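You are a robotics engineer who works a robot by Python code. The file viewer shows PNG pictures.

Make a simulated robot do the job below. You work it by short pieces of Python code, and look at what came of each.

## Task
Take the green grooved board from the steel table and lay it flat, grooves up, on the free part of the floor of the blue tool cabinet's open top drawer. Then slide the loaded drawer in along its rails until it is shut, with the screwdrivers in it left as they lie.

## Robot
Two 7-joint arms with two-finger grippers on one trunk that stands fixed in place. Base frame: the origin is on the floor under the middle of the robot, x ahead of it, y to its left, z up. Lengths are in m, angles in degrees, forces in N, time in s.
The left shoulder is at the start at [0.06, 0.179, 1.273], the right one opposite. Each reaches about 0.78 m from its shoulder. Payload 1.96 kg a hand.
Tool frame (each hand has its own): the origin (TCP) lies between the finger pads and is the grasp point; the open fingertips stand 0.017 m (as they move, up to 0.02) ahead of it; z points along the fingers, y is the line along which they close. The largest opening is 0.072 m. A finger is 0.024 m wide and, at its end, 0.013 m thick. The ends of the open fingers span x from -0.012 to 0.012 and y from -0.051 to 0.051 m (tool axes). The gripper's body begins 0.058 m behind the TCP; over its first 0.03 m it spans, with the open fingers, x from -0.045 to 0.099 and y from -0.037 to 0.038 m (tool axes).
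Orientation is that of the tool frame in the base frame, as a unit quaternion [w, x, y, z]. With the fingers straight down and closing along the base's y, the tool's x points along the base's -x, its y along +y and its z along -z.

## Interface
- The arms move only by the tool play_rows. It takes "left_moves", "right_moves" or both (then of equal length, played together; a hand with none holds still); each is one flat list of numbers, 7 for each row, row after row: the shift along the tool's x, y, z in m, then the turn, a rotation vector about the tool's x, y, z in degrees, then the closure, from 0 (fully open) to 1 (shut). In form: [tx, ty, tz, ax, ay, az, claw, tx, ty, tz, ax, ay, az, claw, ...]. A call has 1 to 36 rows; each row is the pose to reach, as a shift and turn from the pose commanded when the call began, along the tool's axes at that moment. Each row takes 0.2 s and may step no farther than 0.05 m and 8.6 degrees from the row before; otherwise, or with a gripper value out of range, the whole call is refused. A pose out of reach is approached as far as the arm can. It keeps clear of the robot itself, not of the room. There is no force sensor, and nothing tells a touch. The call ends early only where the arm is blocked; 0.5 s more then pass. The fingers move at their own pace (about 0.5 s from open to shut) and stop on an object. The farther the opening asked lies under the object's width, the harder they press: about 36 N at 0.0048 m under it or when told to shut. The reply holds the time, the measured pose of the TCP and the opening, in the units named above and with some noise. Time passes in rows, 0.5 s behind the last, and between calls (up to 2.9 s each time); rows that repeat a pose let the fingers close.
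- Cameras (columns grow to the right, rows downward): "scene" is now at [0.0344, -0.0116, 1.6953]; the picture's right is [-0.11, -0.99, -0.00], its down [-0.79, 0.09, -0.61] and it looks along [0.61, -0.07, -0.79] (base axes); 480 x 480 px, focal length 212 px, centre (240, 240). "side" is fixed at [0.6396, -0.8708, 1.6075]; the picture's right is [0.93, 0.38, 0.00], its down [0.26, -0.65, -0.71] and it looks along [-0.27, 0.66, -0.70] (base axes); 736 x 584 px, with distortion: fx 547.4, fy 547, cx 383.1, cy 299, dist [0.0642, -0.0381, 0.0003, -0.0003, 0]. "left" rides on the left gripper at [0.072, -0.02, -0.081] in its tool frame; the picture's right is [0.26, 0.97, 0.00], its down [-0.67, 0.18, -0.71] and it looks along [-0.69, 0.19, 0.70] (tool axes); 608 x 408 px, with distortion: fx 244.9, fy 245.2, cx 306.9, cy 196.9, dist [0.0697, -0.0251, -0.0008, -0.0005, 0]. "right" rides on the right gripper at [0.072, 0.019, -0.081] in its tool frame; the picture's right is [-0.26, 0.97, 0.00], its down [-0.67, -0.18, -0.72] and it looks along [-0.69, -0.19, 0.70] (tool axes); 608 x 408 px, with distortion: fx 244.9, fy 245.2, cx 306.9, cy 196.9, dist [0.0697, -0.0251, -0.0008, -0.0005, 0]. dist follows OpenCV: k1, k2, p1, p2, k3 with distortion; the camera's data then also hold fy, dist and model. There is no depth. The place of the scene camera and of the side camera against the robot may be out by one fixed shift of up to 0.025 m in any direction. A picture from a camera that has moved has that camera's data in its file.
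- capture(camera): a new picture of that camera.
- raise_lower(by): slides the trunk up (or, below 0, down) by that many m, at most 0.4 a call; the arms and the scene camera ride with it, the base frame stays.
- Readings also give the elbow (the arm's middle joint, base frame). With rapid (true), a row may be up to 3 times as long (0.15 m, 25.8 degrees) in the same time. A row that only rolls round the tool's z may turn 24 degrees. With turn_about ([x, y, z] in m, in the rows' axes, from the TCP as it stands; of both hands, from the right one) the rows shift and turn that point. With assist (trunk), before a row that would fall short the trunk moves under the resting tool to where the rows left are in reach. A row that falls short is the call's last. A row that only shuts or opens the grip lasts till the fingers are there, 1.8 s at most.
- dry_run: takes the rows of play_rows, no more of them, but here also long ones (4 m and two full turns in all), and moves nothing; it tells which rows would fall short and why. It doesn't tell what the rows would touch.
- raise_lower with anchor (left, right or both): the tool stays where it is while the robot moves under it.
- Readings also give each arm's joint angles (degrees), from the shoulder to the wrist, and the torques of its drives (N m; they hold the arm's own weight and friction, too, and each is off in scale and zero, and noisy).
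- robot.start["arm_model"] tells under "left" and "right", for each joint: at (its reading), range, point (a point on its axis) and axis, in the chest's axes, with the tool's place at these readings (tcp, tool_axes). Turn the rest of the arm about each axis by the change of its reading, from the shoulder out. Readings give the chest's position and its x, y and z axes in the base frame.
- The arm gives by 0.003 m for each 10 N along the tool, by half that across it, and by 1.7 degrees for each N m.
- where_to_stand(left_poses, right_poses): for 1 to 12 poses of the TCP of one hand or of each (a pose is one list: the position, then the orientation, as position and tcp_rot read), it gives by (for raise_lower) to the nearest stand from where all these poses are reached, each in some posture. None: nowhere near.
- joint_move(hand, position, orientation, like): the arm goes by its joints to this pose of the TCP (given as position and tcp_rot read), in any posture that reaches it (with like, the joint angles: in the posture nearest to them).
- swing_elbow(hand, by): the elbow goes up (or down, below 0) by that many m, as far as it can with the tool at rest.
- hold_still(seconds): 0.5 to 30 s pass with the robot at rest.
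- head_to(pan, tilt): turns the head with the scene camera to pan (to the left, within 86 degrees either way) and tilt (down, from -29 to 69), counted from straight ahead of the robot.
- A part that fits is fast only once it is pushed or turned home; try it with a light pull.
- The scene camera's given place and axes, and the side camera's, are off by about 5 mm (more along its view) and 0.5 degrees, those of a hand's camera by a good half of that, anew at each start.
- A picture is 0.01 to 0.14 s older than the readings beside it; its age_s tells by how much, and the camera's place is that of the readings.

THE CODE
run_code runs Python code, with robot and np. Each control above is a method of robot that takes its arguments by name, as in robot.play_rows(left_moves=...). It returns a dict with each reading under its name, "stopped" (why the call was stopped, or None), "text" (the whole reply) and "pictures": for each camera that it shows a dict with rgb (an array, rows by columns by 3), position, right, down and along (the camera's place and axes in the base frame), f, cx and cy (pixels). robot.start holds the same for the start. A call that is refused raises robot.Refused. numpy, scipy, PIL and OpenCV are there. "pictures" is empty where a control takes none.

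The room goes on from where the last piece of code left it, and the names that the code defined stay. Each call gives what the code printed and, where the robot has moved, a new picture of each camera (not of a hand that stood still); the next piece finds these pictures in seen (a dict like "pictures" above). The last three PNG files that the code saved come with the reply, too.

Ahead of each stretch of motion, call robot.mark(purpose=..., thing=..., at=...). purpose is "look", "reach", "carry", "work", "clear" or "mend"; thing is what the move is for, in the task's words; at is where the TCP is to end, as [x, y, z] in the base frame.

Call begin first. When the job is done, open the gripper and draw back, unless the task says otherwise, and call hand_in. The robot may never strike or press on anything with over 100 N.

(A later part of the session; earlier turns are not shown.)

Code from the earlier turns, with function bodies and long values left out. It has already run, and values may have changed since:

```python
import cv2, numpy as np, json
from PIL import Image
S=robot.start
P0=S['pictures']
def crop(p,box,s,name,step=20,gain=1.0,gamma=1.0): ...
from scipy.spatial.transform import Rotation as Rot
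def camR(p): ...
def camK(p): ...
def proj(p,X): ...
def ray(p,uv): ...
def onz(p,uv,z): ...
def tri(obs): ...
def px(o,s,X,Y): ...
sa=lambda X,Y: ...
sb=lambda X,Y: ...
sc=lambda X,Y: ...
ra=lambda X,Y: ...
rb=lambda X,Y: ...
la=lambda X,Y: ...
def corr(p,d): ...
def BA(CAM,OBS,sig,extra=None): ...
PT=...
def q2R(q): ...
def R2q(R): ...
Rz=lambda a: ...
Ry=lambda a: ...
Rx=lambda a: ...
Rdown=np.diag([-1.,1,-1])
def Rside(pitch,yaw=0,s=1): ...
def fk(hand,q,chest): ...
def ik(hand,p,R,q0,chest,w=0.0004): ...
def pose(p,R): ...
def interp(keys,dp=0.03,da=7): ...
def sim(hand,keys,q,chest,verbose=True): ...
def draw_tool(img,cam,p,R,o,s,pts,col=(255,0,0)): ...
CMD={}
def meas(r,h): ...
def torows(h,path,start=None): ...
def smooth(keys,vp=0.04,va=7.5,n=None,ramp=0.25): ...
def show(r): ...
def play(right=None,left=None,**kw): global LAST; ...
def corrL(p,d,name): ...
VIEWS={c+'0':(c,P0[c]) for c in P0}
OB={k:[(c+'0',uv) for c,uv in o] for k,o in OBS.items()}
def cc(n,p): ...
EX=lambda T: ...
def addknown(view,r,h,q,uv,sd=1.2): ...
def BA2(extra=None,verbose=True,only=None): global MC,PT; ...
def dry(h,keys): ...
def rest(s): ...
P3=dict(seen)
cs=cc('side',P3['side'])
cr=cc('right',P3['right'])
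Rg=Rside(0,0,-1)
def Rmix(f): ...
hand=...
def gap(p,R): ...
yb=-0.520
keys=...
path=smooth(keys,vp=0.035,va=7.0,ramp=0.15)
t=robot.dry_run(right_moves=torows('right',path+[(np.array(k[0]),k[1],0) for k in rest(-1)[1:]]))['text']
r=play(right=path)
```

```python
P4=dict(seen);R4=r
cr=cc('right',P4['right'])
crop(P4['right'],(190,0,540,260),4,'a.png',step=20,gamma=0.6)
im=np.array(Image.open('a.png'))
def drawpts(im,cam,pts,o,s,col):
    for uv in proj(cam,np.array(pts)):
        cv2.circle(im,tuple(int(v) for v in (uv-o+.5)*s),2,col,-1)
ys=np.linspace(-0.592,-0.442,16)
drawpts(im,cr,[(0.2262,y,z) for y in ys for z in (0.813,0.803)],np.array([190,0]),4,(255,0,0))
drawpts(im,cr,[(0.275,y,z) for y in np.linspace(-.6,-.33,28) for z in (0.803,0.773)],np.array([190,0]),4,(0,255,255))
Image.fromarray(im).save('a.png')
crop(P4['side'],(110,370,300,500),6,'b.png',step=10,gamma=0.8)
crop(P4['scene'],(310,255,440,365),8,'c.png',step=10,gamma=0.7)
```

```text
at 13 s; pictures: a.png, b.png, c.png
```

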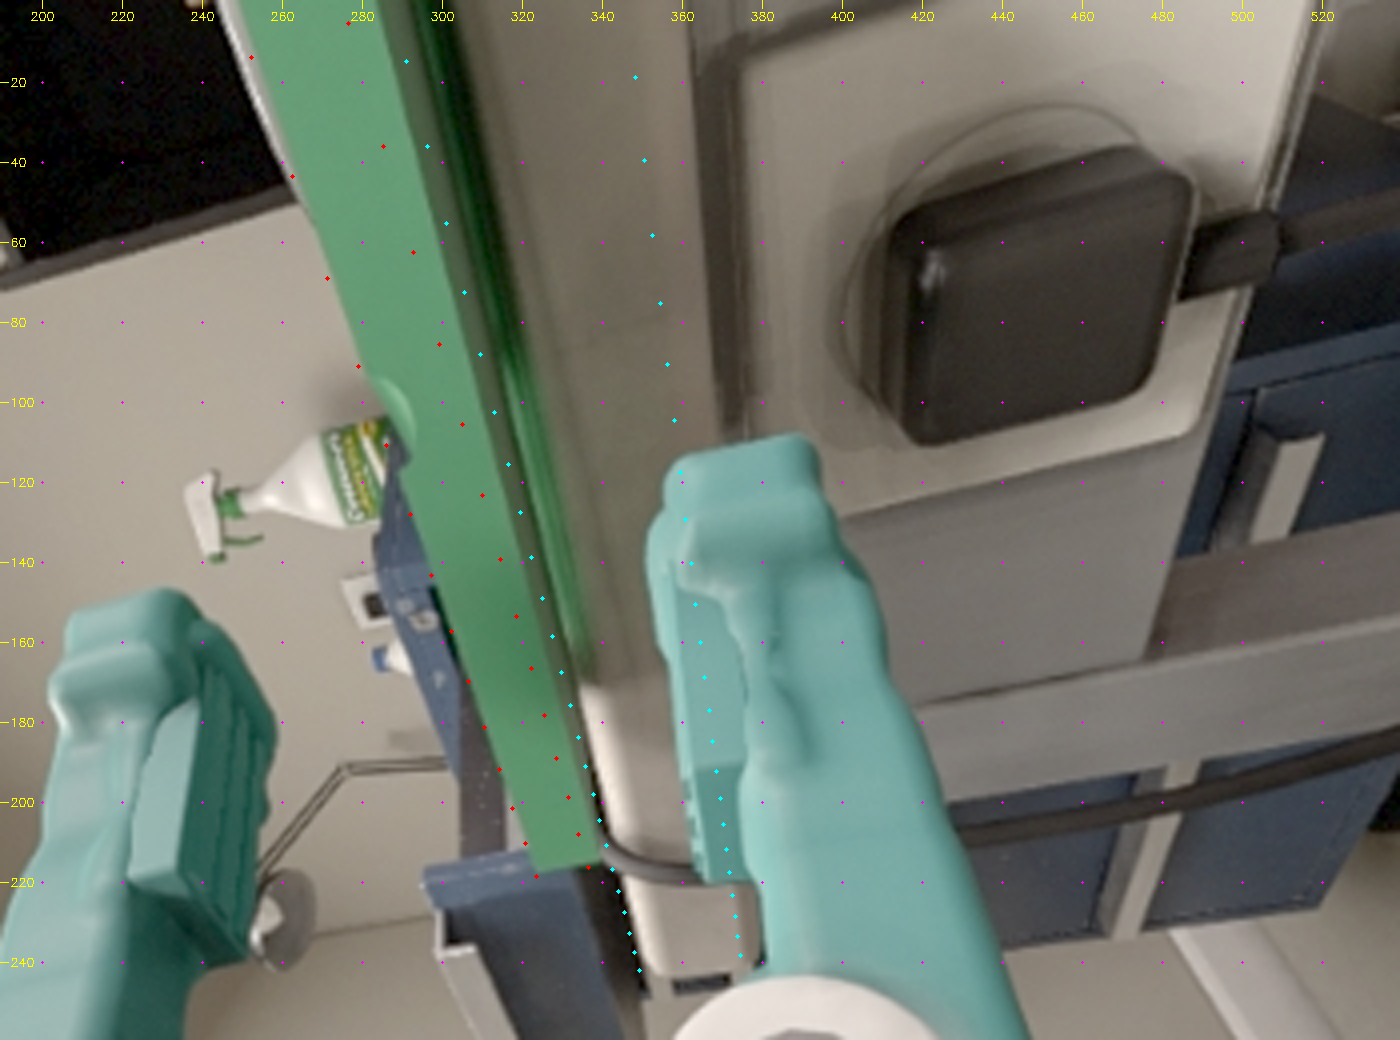

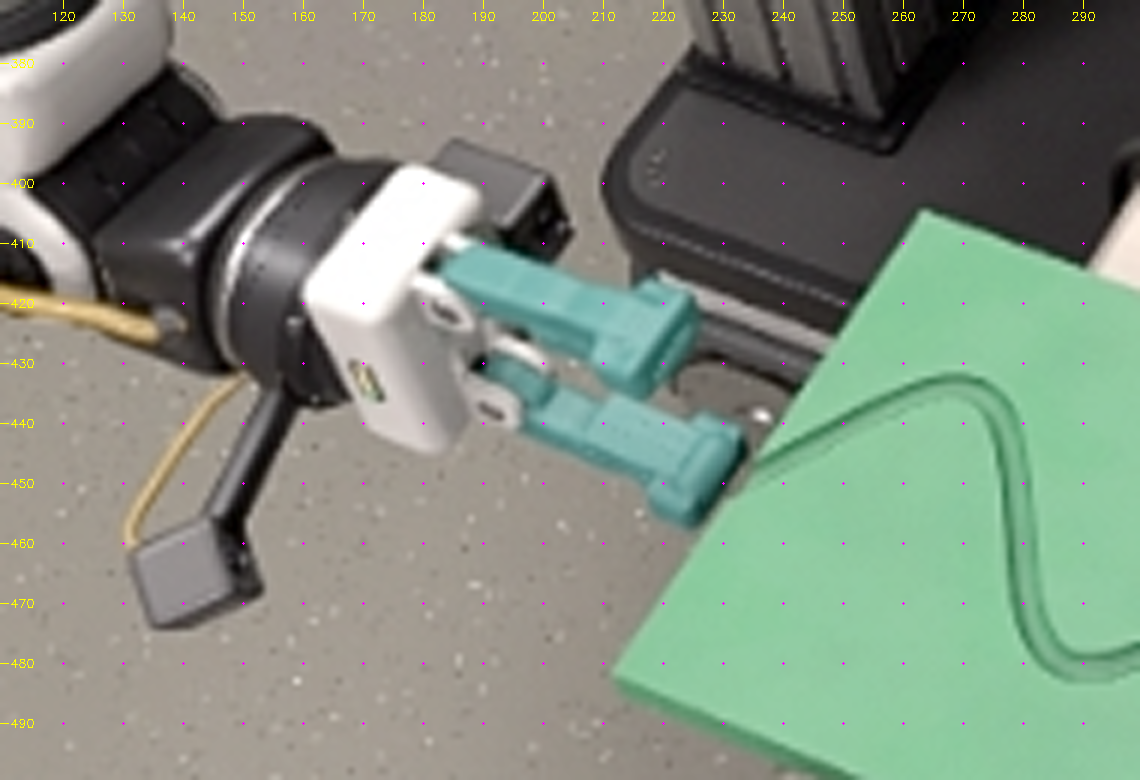

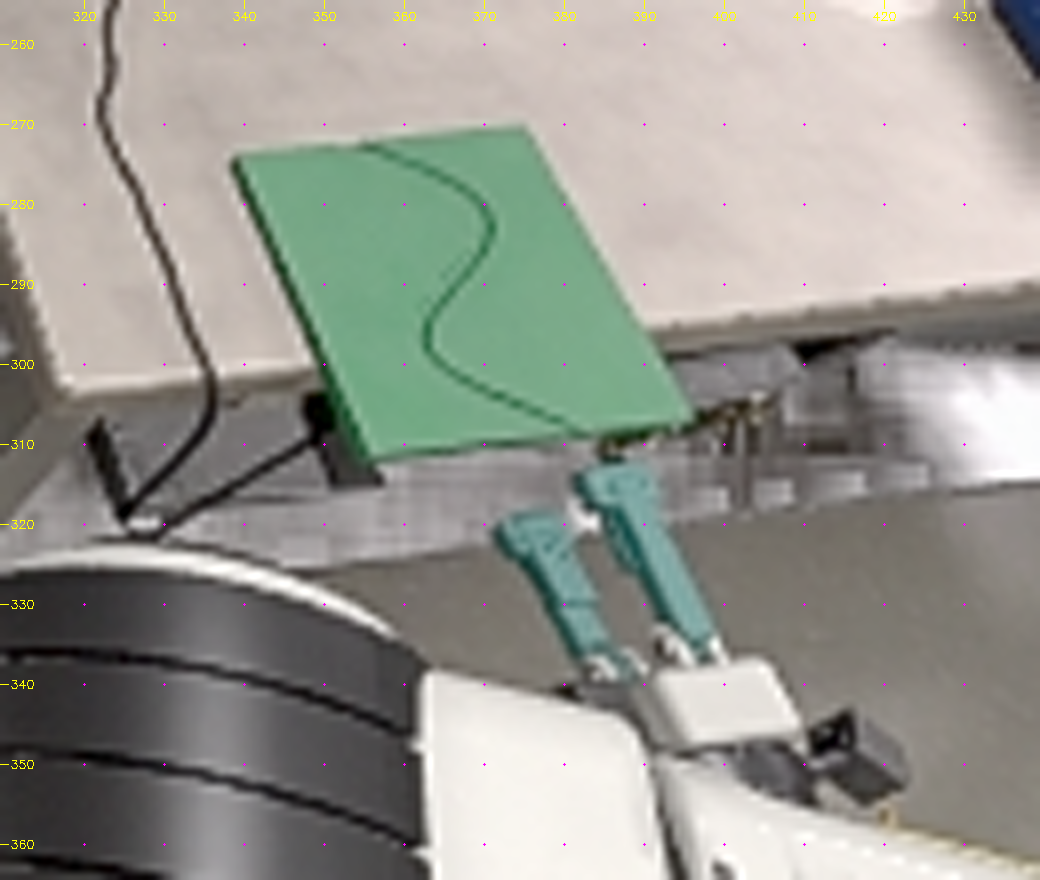

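```python
def intool(cam,r,h,uv,x):
    p,R=meas(r,h);o=R.T@(cam['position']-p);d=R.T@ray(cam,uv);return (o+d*(x-o[0])/d[0]).round(4)
def onx(p,uv,x):
    d=ray(p,uv);return (p['position']+d*(x-p['position'][0])/d[0]).round(4)
print('47mm +y finger',[intool(cr,R4,'right',uv,.008) for uv in [(360,146),(362,191),(366,219)]])
print('47mm -y finger',[intool(cr,R4,'right',uv,.008) for uv in [(239,175),(235,222)]])
c0=cc('right',P0['right'])
print('72mm +y',[intool(c0,S,'right',uv,.008) for uv in [(388,142),(381,187),(382,217)]])
print('72mm -y',[intool(c0,S,'right',uv,.008) for uv in [(216,180),(217,220)]])
print('board',[onx(cr,uv,0.2262) for uv in [(248,0),(284,0),(270,56),(298,56),(323,217),(339,215)]])
print('table',[onx(cr,uv,0.275) for uv in [(303,0),(362,0),(369,100)]])
for x in (0.25,0.265): print('plug',[onx(cr,uv,x) for uv in [(416,58),(418,108),(487,47)]])
crop(P4['right'],(170,90,470,320),4,'a.png',step=10,gamma=1.0)
crop(P0['right'],(170,90,470,320),4,'b.png',step=10,gamma=0.6)
```

```text
47mm +y finger [array([0.008 , 0.0256, 0.0061]), array([ 0.008 ,  0.0224, -0.0183]), array([ 0.008 ,  0.0216, -0.0299])]
47mm -y finger [array([ 0.008 , -0.0264,  0.0049]), array([ 0.008 , -0.0226, -0.0215])]
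72mm +y [array([0.008 , 0.0362, 0.0002]), array([ 0.008 ,  0.029 , -0.0216]), array([ 0.008 ,  0.0268, -0.0332])]
72mm -y [array([ 0.008 , -0.0342,  0.0005]), array([ 0.008 , -0.0277, -0.0223])]
board [array([ 0.2262, -0.5762,  0.8128]), array([ 0.2262, -0.5728,  0.7998]), array([ 0.2262, -0.557 ,  0.8117]), array([ 0.2262, -0.5538,  0.8001]), array([ 0.2262, -0.4441,  0.8131]), array([ 0.2262, -0.4432,  0.801 ])]
table [array([ 0.275 , -0.5643,  0.795 ]), array([ 0.275 , -0.556 ,  0.7649]), array([ 0.275 , -0.5012,  0.7654])]
plug [array([ 0.25  , -0.5296,  0.7437]), array([ 0.25  , -0.5009,  0.7409]), array([ 0.25  , -0.5248,  0.7099])]
plug [array([ 0.265 , -0.5235,  0.739 ]), array([ 0.265 , -0.4919,  0.7359]), array([ 0.265 , -0.5182,  0.7017])]
at 13 s; pictures: a.png, b.png
```

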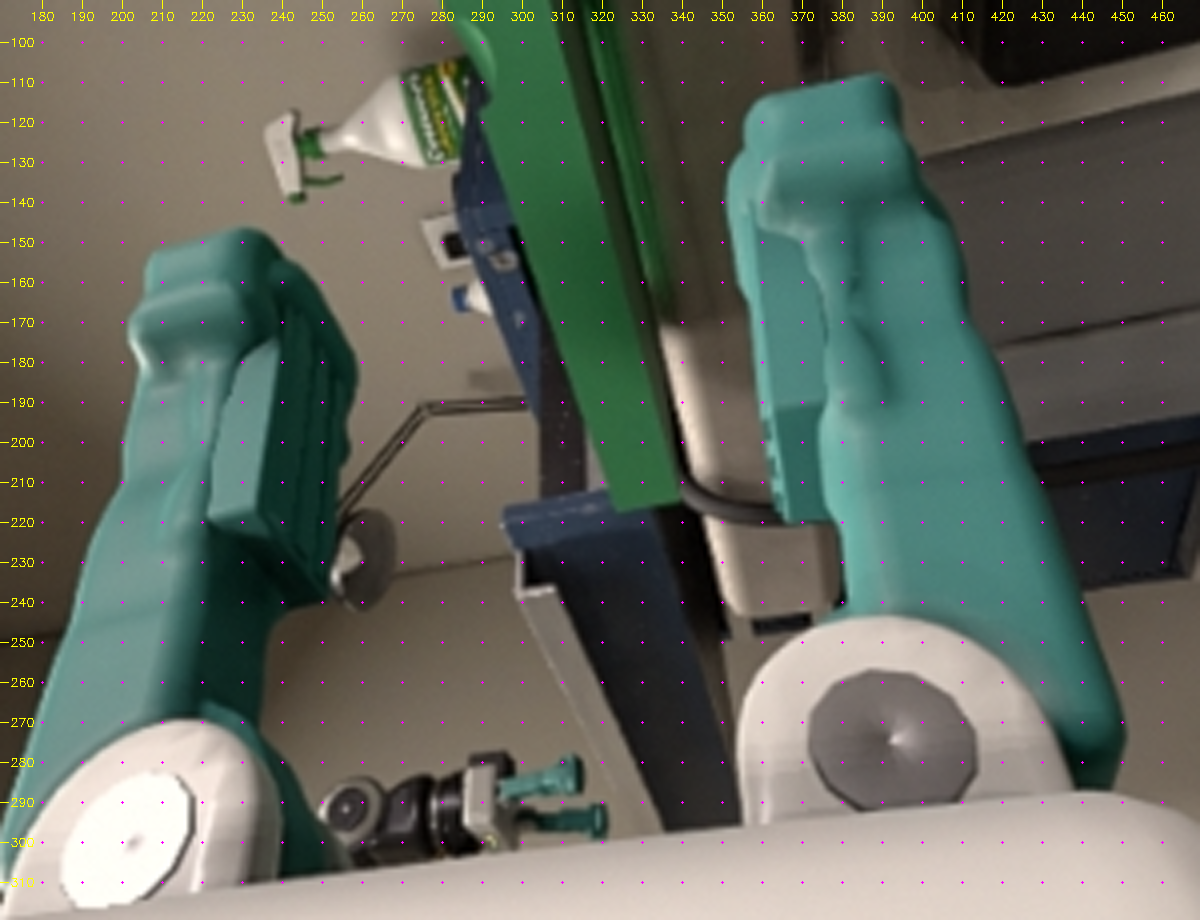

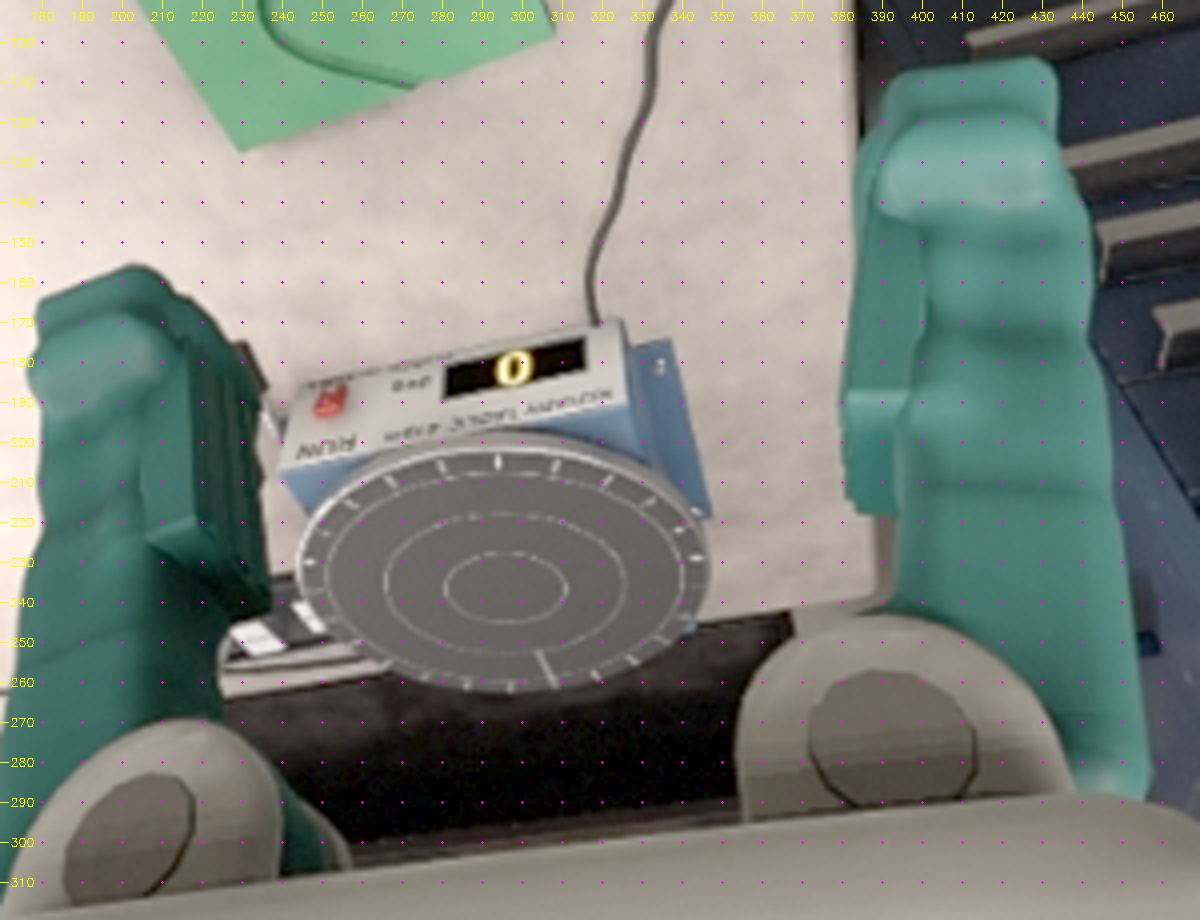

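```python
robot.mark(purpose='reach',thing='green grooved board',at=[0.245,yb,0.8065])
path=smooth([(*CMD['right'],0.35),([0.246,yb,0.8057],Rg,0.55)],n=6,ramp=0.35)
path+=[(path[-1][0],Rg,1.0)]
r=play(right=path);show(r)
```

```text
right err mm [-1.7  0.   0.8] deg [-0.29 -0.29  0.29]
stopped None
time_s 15.3
left_position [0.451, 0.1891, 0.9682]
left_tcp_rot [-0.002, 0.0, 1.0, 0.001]
left_grip_width 0.0721
right_position [0.2443, -0.52, 0.8065]
right_tcp_rot [-0.501, 0.501, -0.496, 0.501]
right_grip_width 0.0124
right_joint angles [106.2, 87.4, 15.2, 88.3, -107.2, -76.9, -81.8]
right_joint torques [-0.01, -13.2, 3.16, -0.95, 0.14, -1.23, -0.02]
left_joint angles [1.2, 25.5, -0.5, 110.0, 0.3, 44.6, -1.8]
left_joint torques [0.03, -11.55, -0.88, -4.32, 0.03, -0.08, -0.06]
chest position [0.0013, -0.0021, 1.1278]
at 15 s; pictures: scene, right, side
```

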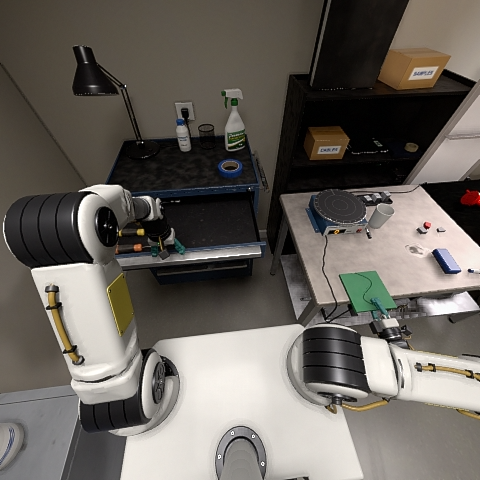

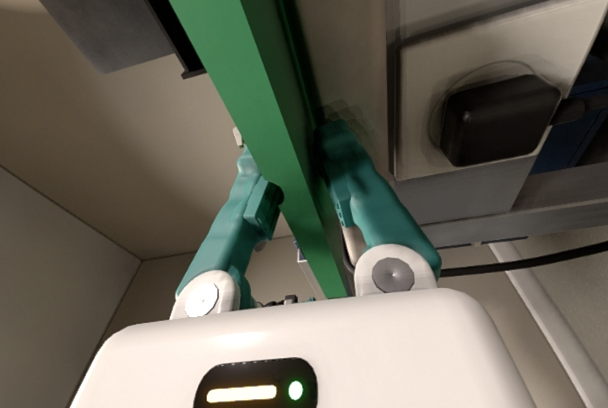

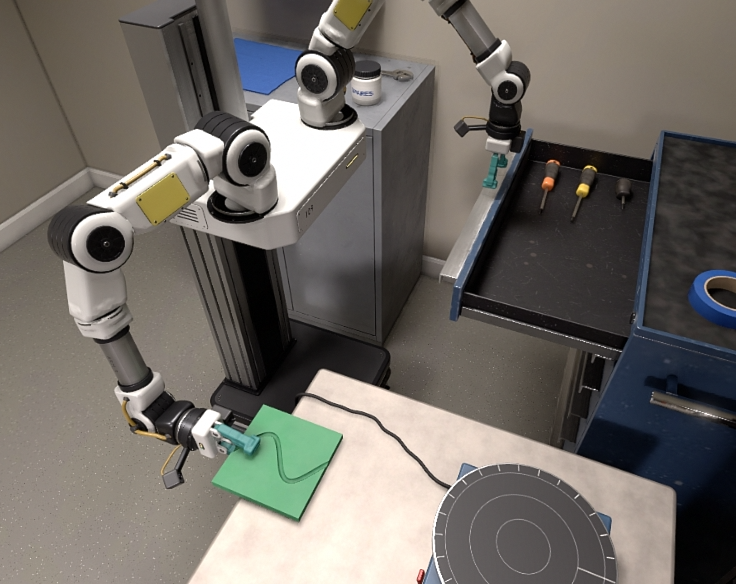

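```python
P5=dict(seen);R5=r
robot.mark(purpose='carry',thing='green grooved board',at=[0.62,0.0,0.92])
path=smooth([(*CMD['right'],1),([0.247,yb,0.835],Rg,1),([0.262,-0.52,0.89],Rg,1)],n=7,ramp=0.4)
r=play(right=path);show(r)
```

```text
right err mm [-0.8 -0.9  1.4] deg [-0.23 -0.    0.23]
stopped None
time_s 17.2
left_position [0.4511, 0.1889, 0.9682]
left_tcp_rot [-0.002, 0.0, 1.0, 0.001]
left_grip_width 0.0721
right_position [0.2612, -0.5209, 0.8914]
right_tcp_rot [-0.5, 0.502, -0.498, 0.5]
right_grip_width 0.0124
right_joint angles [108.3, 71.2, 20.1, 104.0, -104.3, -72.8, -80.3]
right_joint torques [0.27, -13.52, 4.06, -1.02, 0.35, -1.5, -0.06]
left_joint angles [1.2, 25.5, -0.4, 110.0, 0.2, 44.5, -1.8]
left_joint torques [0.09, -11.48, -0.89, -4.51, 0.04, -0.08, -0.07]
chest position [0.0013, -0.0023, 1.1281]
at 17 s; pictures: scene, right, side
```

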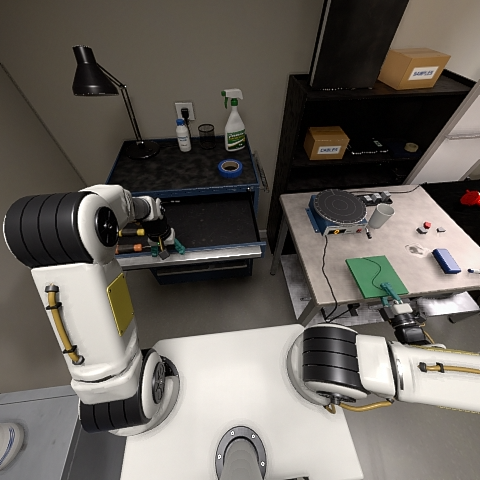

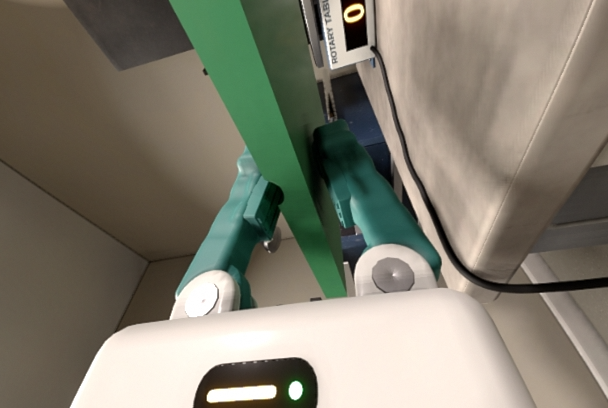

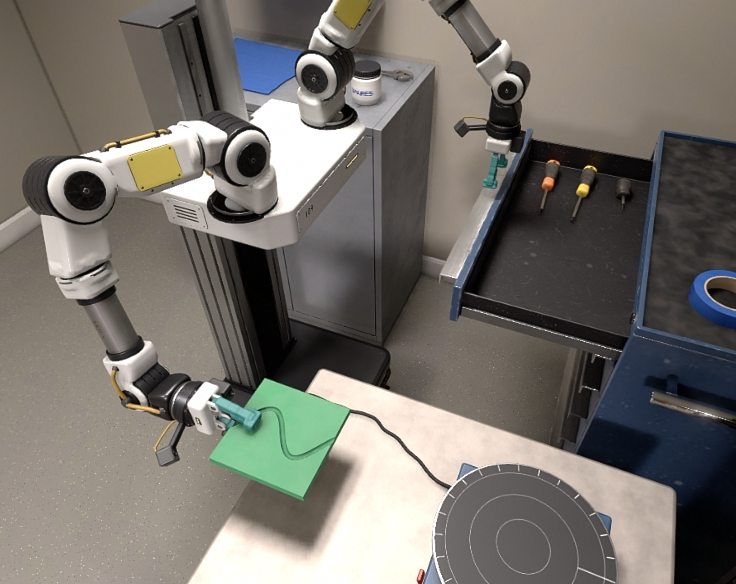

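```python
P6=dict(seen);R6=r
p5,Rr5=meas(R5,'right')
Bw=np.array([[0.2262,-0.442,0.8125],[0.377,-0.442,0.8125],[0.377,-0.592,0.8125],[0.2262,-0.592,0.8125]])
Bw=np.vstack([Bw,Bw-[0,0,.012]])
BT=(Bw-np.array([0.2443,-0.52,0.8065]))@Rg
print(BT.round(4))
def overlay(cam,r,box,s,nm,BT_=None,gamma=0.8):
    crop(cam,box,s,nm,step=10,gamma=gamma);im=np.array(Image.open(nm))
    draw_tool(im,cam,*meas(r,'right'),np.array(box[:2]),s,BT if BT_ is None else BT_);Image.fromarray(im).save(nm)
overlay(cc('side',P6['side']),R6,(195,365,365,510),7,'a.png')
overlay(cc('scene',P6['scene']),R6,(335,245,420,310),12,'b.png')
print('torques before/after',R5['right_joint torques'],R6['right_joint torques'])
```

```text
[[-0.078  -0.006  -0.0181]
 [-0.078  -0.006   0.1327]
 [ 0.072  -0.006   0.1327]
 [ 0.072  -0.006  -0.0181]
 [-0.078   0.006  -0.0181]
 [-0.078   0.006   0.1327]
 [ 0.072   0.006   0.1327]
 [ 0.072   0.006  -0.0181]]
torques before/after [-0.01, -13.2, 3.16, -0.95, 0.14, -1.23, -0.02] [0.27, -13.52, 4.06, -1.02, 0.35, -1.5, -0.06]
at 17 s; pictures: a.png, b.png
```

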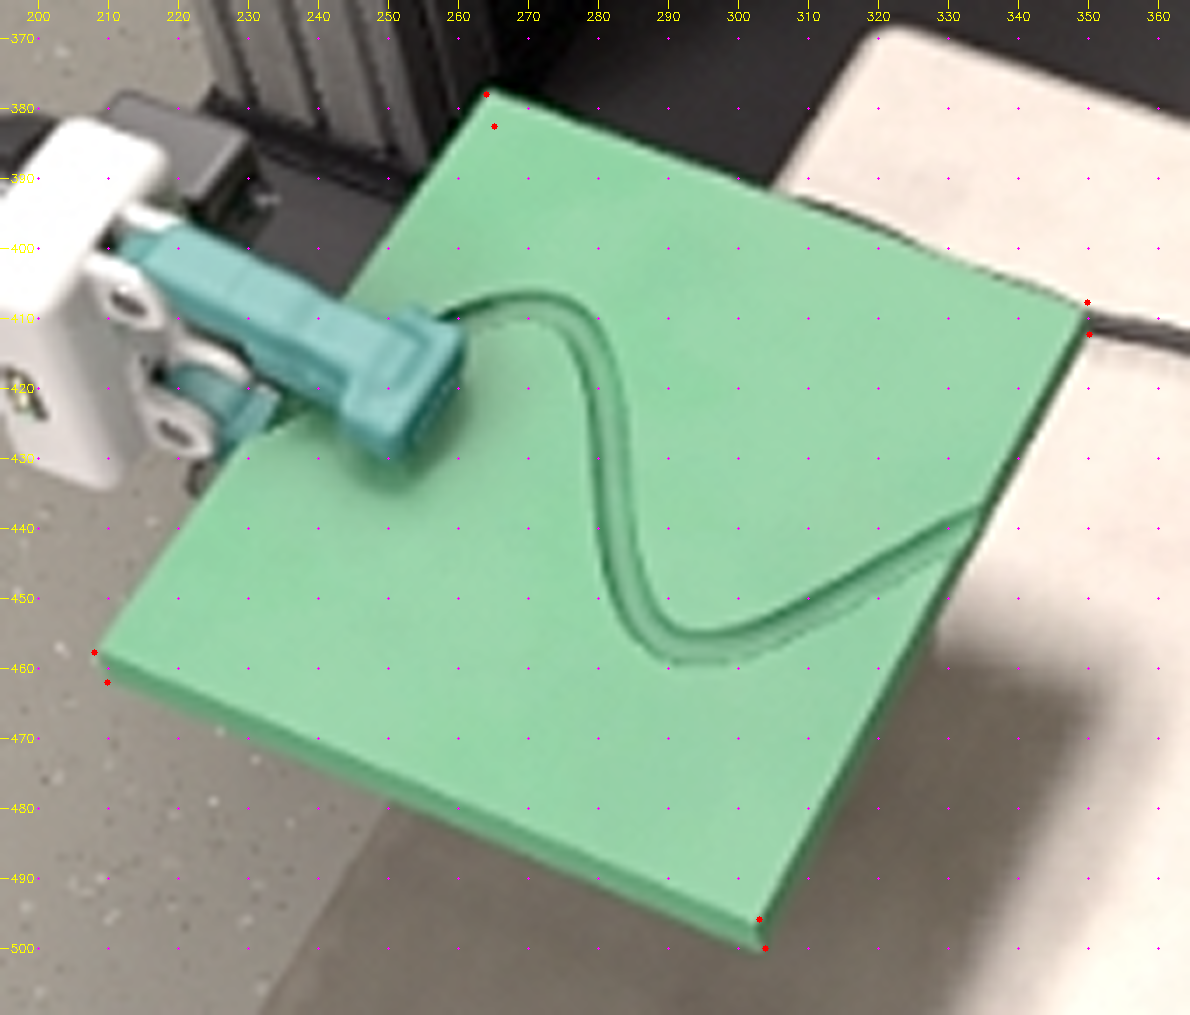

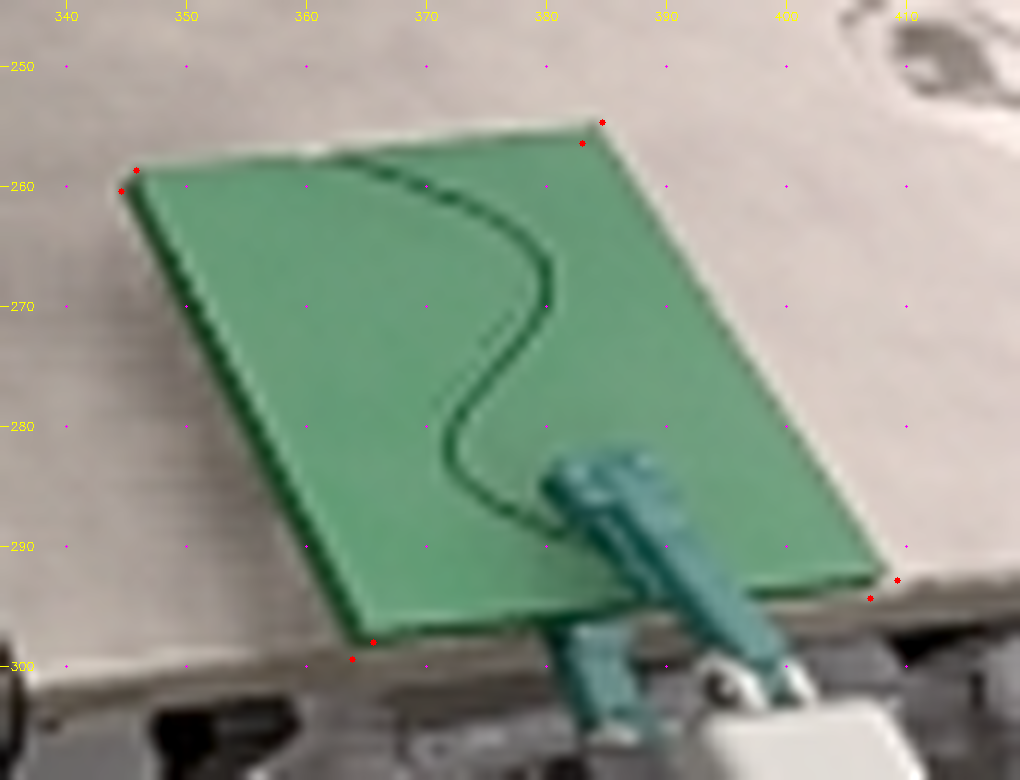

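```python
BT2=BT.copy();BT2[:,1]+=(BT2[:,2]-0.02)*0.014
BOX={'panel':([.433,-.158,.84],[.481,.47,.931]),'wall':([.48,-.16,.84],[.77,-.14,.907]),'cabtop':([.764,-.178,.93],[1.2,.49,.968]),'cabside':([.764,-.178,.1],[1.2,-.155,.968]),'lock':([.755,-.145,.93],[.77,-.12,.955]),'floor':([.48,-.14,.8],[.9,.46,.852]),
'table':([.275,-1.5,.76],[.89,-.33,.801]),'rotary':([.55,-.68,.8],[.82,-.41,.92]),'cup':([.5,-.85,.8],[.7,-.65,.92]),'lefthand':([.33,.135,.95],[.5,.24,1.2]),'sidehandle':([.79,-.24,.85],[1.2,-.17,.95])}
u=np.linspace(0,1,9)
board_pts=np.array([BT2[k]*(1-a)*(1-b)+BT2[k+1]*a*(1-b)+BT2[k+2]*a*b+BT2[k+3]*(1-a)*b for k in(0,4) for a in u for b in u])
ang=np.linspace(0,2*np.pi,16,endpoint=False)
hand_pts=np.array([(x,sy*.04,z) for x in np.linspace(-.05,.115,7) for sy in(1,-1) for z in(-.058,-.085,-.11)]+[(rr*np.cos(a),rr*np.sin(a),z) for z,rr in((-.12,.045),(-.15,.052),(-.17,.056),(-.19,.056),(-.21,.05),(-.23,.035)) for a in ang])
def clear(p,R,pts):
    H=np.array(p)+pts@R.T;o={}
    for k,(lo,hi) in BOX.items():
        o[k]=np.linalg.norm(np.maximum(np.maximum(np.array(lo)-H,H-np.array(hi)),0),axis=1).min()
    k=min(o,key=o.get);return k,round(float(o[k]),3)
yp=0.012
Rs_=lambda th:Rside(th,0,-1)
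keys=[(*CMD['right'],1),([0.39,-0.46,0.965],Rs_(0),1),([0.525,-0.27,1.005],Rs_(0),1),([0.585,-0.06,1.005],Rs_(7),1),([0.612,yp-.004,0.985],Rs_(19),1),([0.629,yp,0.945],Rs_(29),1)]
path=smooth(keys,vp=0.04,va=5,ramp=0.25);print(len(path))
for p,R,c in path: print(p.round(3),clear(p,R,board_pts),clear(p,R,hand_pts))
tail=[([0.645,yp,0.922],Rs_(29),1),([0.63,yp,0.905],Rs_(40),0),([0.615,yp,0.903],Rs_(50),0),([0.58,yp,0.96],Rs_(50),0),([0.5,-0.1,1.06],Rs_(45),0)]
print(robot.dry_run(right_moves=torows('right',path+tail))['text'])
```

```text
27
[ 0.264 -0.519  0.892] ('table', 0.083) ('table', 0.085)
[ 0.272 -0.518  0.896] ('table', 0.088) ('table', 0.083)
[ 0.284 -0.514  0.904] ('table', 0.096) ('table', 0.08)
[ 0.3   -0.509  0.915] ('cup', 0.096) ('table', 0.081)
[ 0.321 -0.5    0.929] ('cup', 0.09) ('table', 0.088)
[ 0.347 -0.487  0.944] ('rotary', 0.072) ('table', 0.103)
[ 0.377 -0.469  0.959] ('rotary', 0.052) ('table', 0.115)
[ 0.406 -0.446  0.971] ('rotary', 0.045) ('table', 0.12)
[ 0.433 -0.419  0.981] ('rotary', 0.054) ('table', 0.125)
[ 0.457 -0.389  0.99 ] ('rotary', 0.062) ('table', 0.133)
[ 0.479 -0.357  0.996] ('rotary', 0.069) ('rotary', 0.134)
[ 0.499 -0.323  1.002] ('rotary', 0.076) ('rotary', 0.116)
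[ 0.517 -0.288  1.005] ('panel', 0.087) ('panel', 0.087)
[ 0.532 -0.251  1.005] ('panel', 0.078) ('panel', 0.055)
[ 0.544 -0.214  1.005] ('panel', 0.082) ('panel', 0.035)
[ 0.554 -0.175  1.005] ('lock', 0.078) ('panel', 0.036)
[ 0.564 -0.137  1.005] ('lock', 0.069) ('panel', 0.035)
[ 0.573 -0.098  1.005] ('lock', 0.059) ('panel', 0.037)
[ 0.585 -0.061  1.005] ('lock', 0.047) ('panel', 0.041)
[ 0.597 -0.024  1.   ] ('cabtop', 0.038) ('panel', 0.047)
[0.606 0.    0.992] ('cabtop', 0.029) ('panel', 0.05)
[0.614 0.009 0.983] ('cabtop', 0.024) ('panel', 0.05)
[0.62  0.011 0.972] ('cabtop', 0.022) ('panel', 0.048)
[0.624 0.012 0.961] ('cabtop', 0.029) ('panel', 0.044)
[0.627 0.012 0.952] ('floor', 0.032) ('panel', 0.041)
[0.628 0.012 0.947] ('floor', 0.025) ('panel', 0.04)
[0.629 0.012 0.945] ('floor', 0.022) ('panel', 0.039)
every row is in reach
at 17 s; pictures: scene, side
```

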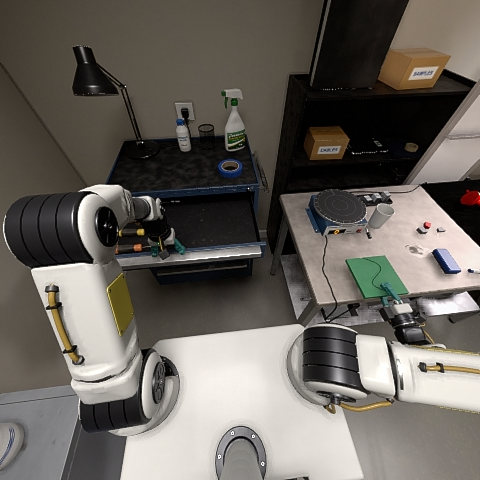

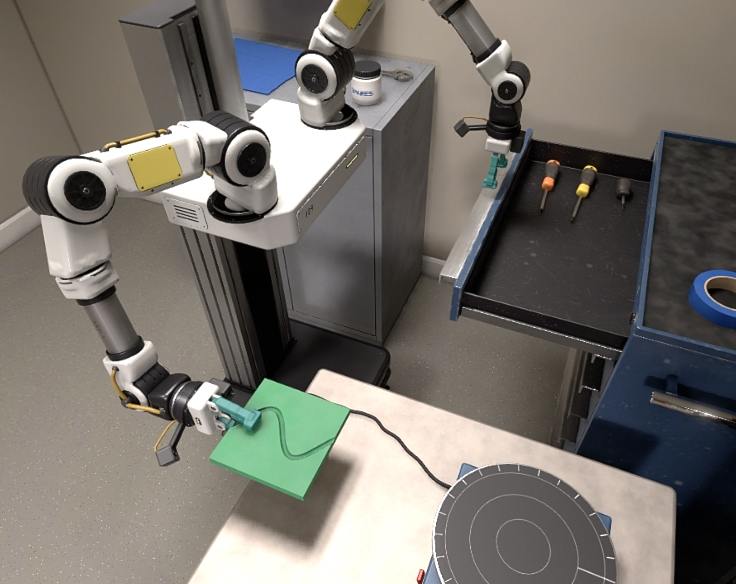

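```python
keys=[(*CMD['right'],1),([0.385,-0.46,0.975],Rs_(0),1),([0.522,-0.27,1.015],Rs_(0),1),([0.582,-0.06,1.012],Rs_(8),1),([0.610,yp-.004,0.986],Rs_(20),1),([0.629,yp,0.945],Rs_(29),1)]
path=smooth(keys,vp=0.04,va=5,ramp=0.25)
t=robot.dry_run(right_moves=torows('right',path+tail))['text'];print(t);assert t.startswith('every')
robot.mark(purpose='carry',thing='green grooved board',at=[0.64,yp,0.923])
r=play(right=path);show(r)
```

```text
every row is in reach
right err mm [0.  1.  0.8] deg [-0.03  0.07 -0.11]
stopped None
time_s 23.4
left_position [0.4525, 0.189, 0.9683]
left_tcp_rot [-0.002, 0.0, 1.0, 0.0]
left_grip_width 0.0721
right_position [0.629, 0.013, 0.9458]
right_tcp_rot [0.358, -0.609, 0.61, -0.359]
right_grip_width 0.0124
right_joint angles [13.4, 68.4, 53.2, 92.7, 37.2, -54.0, -155.8]
right_joint torques [0.64, -15.16, 5.89, -3.47, -1.04, -0.52, 0.01]
left_joint angles [1.2, 25.1, -0.4, 110.4, 0.2, 44.5, -1.8]
left_joint torques [-0.15, -11.44, -0.93, -4.37, 0.02, -0.07, -0.07]
chest position [0.0016, 0.0009, 1.1267]
at 23 s; pictures: scene, right, side
```

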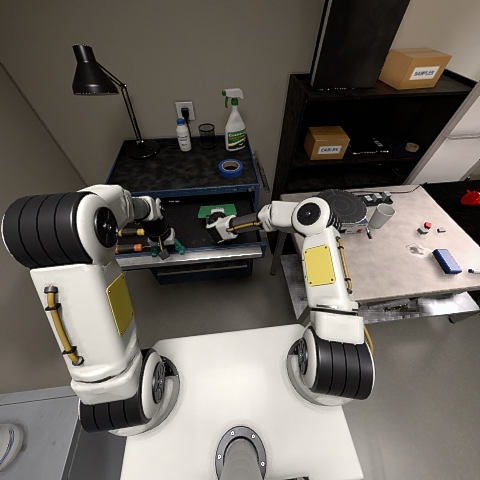

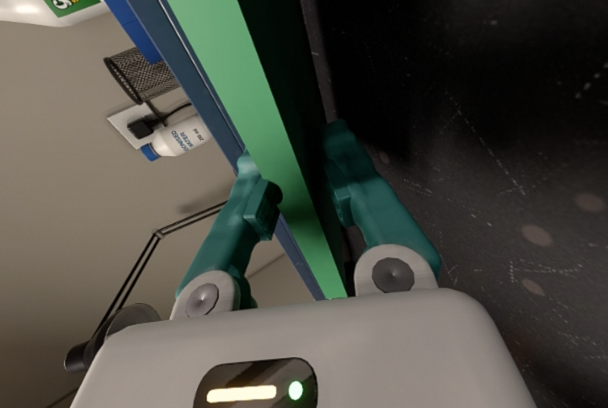

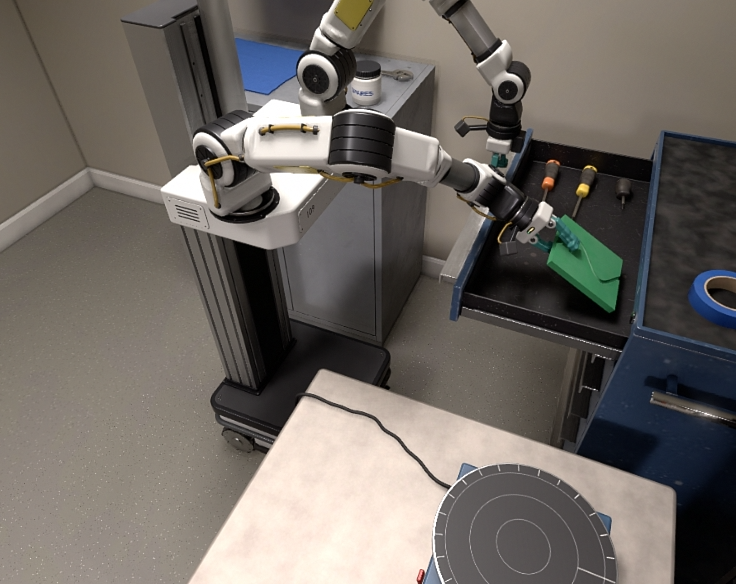

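```python
P7=dict(seen);R7=r
cr=cc('right',P7['right'])
for k in ('s1','s2','s3'): print(k,proj(cr,PT[k]).round(1))
crop(P7['right'],(480,160,608,320),7,'a.png',step=10,gamma=0.7)
overlay(cc('side',P7['side']),R7,(470,170,660,340),6,'b.png',BT2)
crop(P7['right'],(150,0,460,310),4,'c.png',step=20,gamma=0.45)
im=np.array(Image.open('c.png'));p,R=meas(R7,'right')
drawpts(im,cr,[p+R@(BT2[5]*a+BT2[6]*(1-a)) for a in np.linspace(0,1,16)]+[p+R@(BT2[4]*a+BT2[7]*(1-a)) for a in np.linspace(0,.8,16)],np.array([150,0]),4,(255,0,0));Image.fromarray(im).save('c.png')
```

```text
s1 [[533.9 286.1]]
s2 [[539.8 235.1]]
s3 [[593.9 200.5]]
at 23 s; pictures: a.png, b.png, c.png
```

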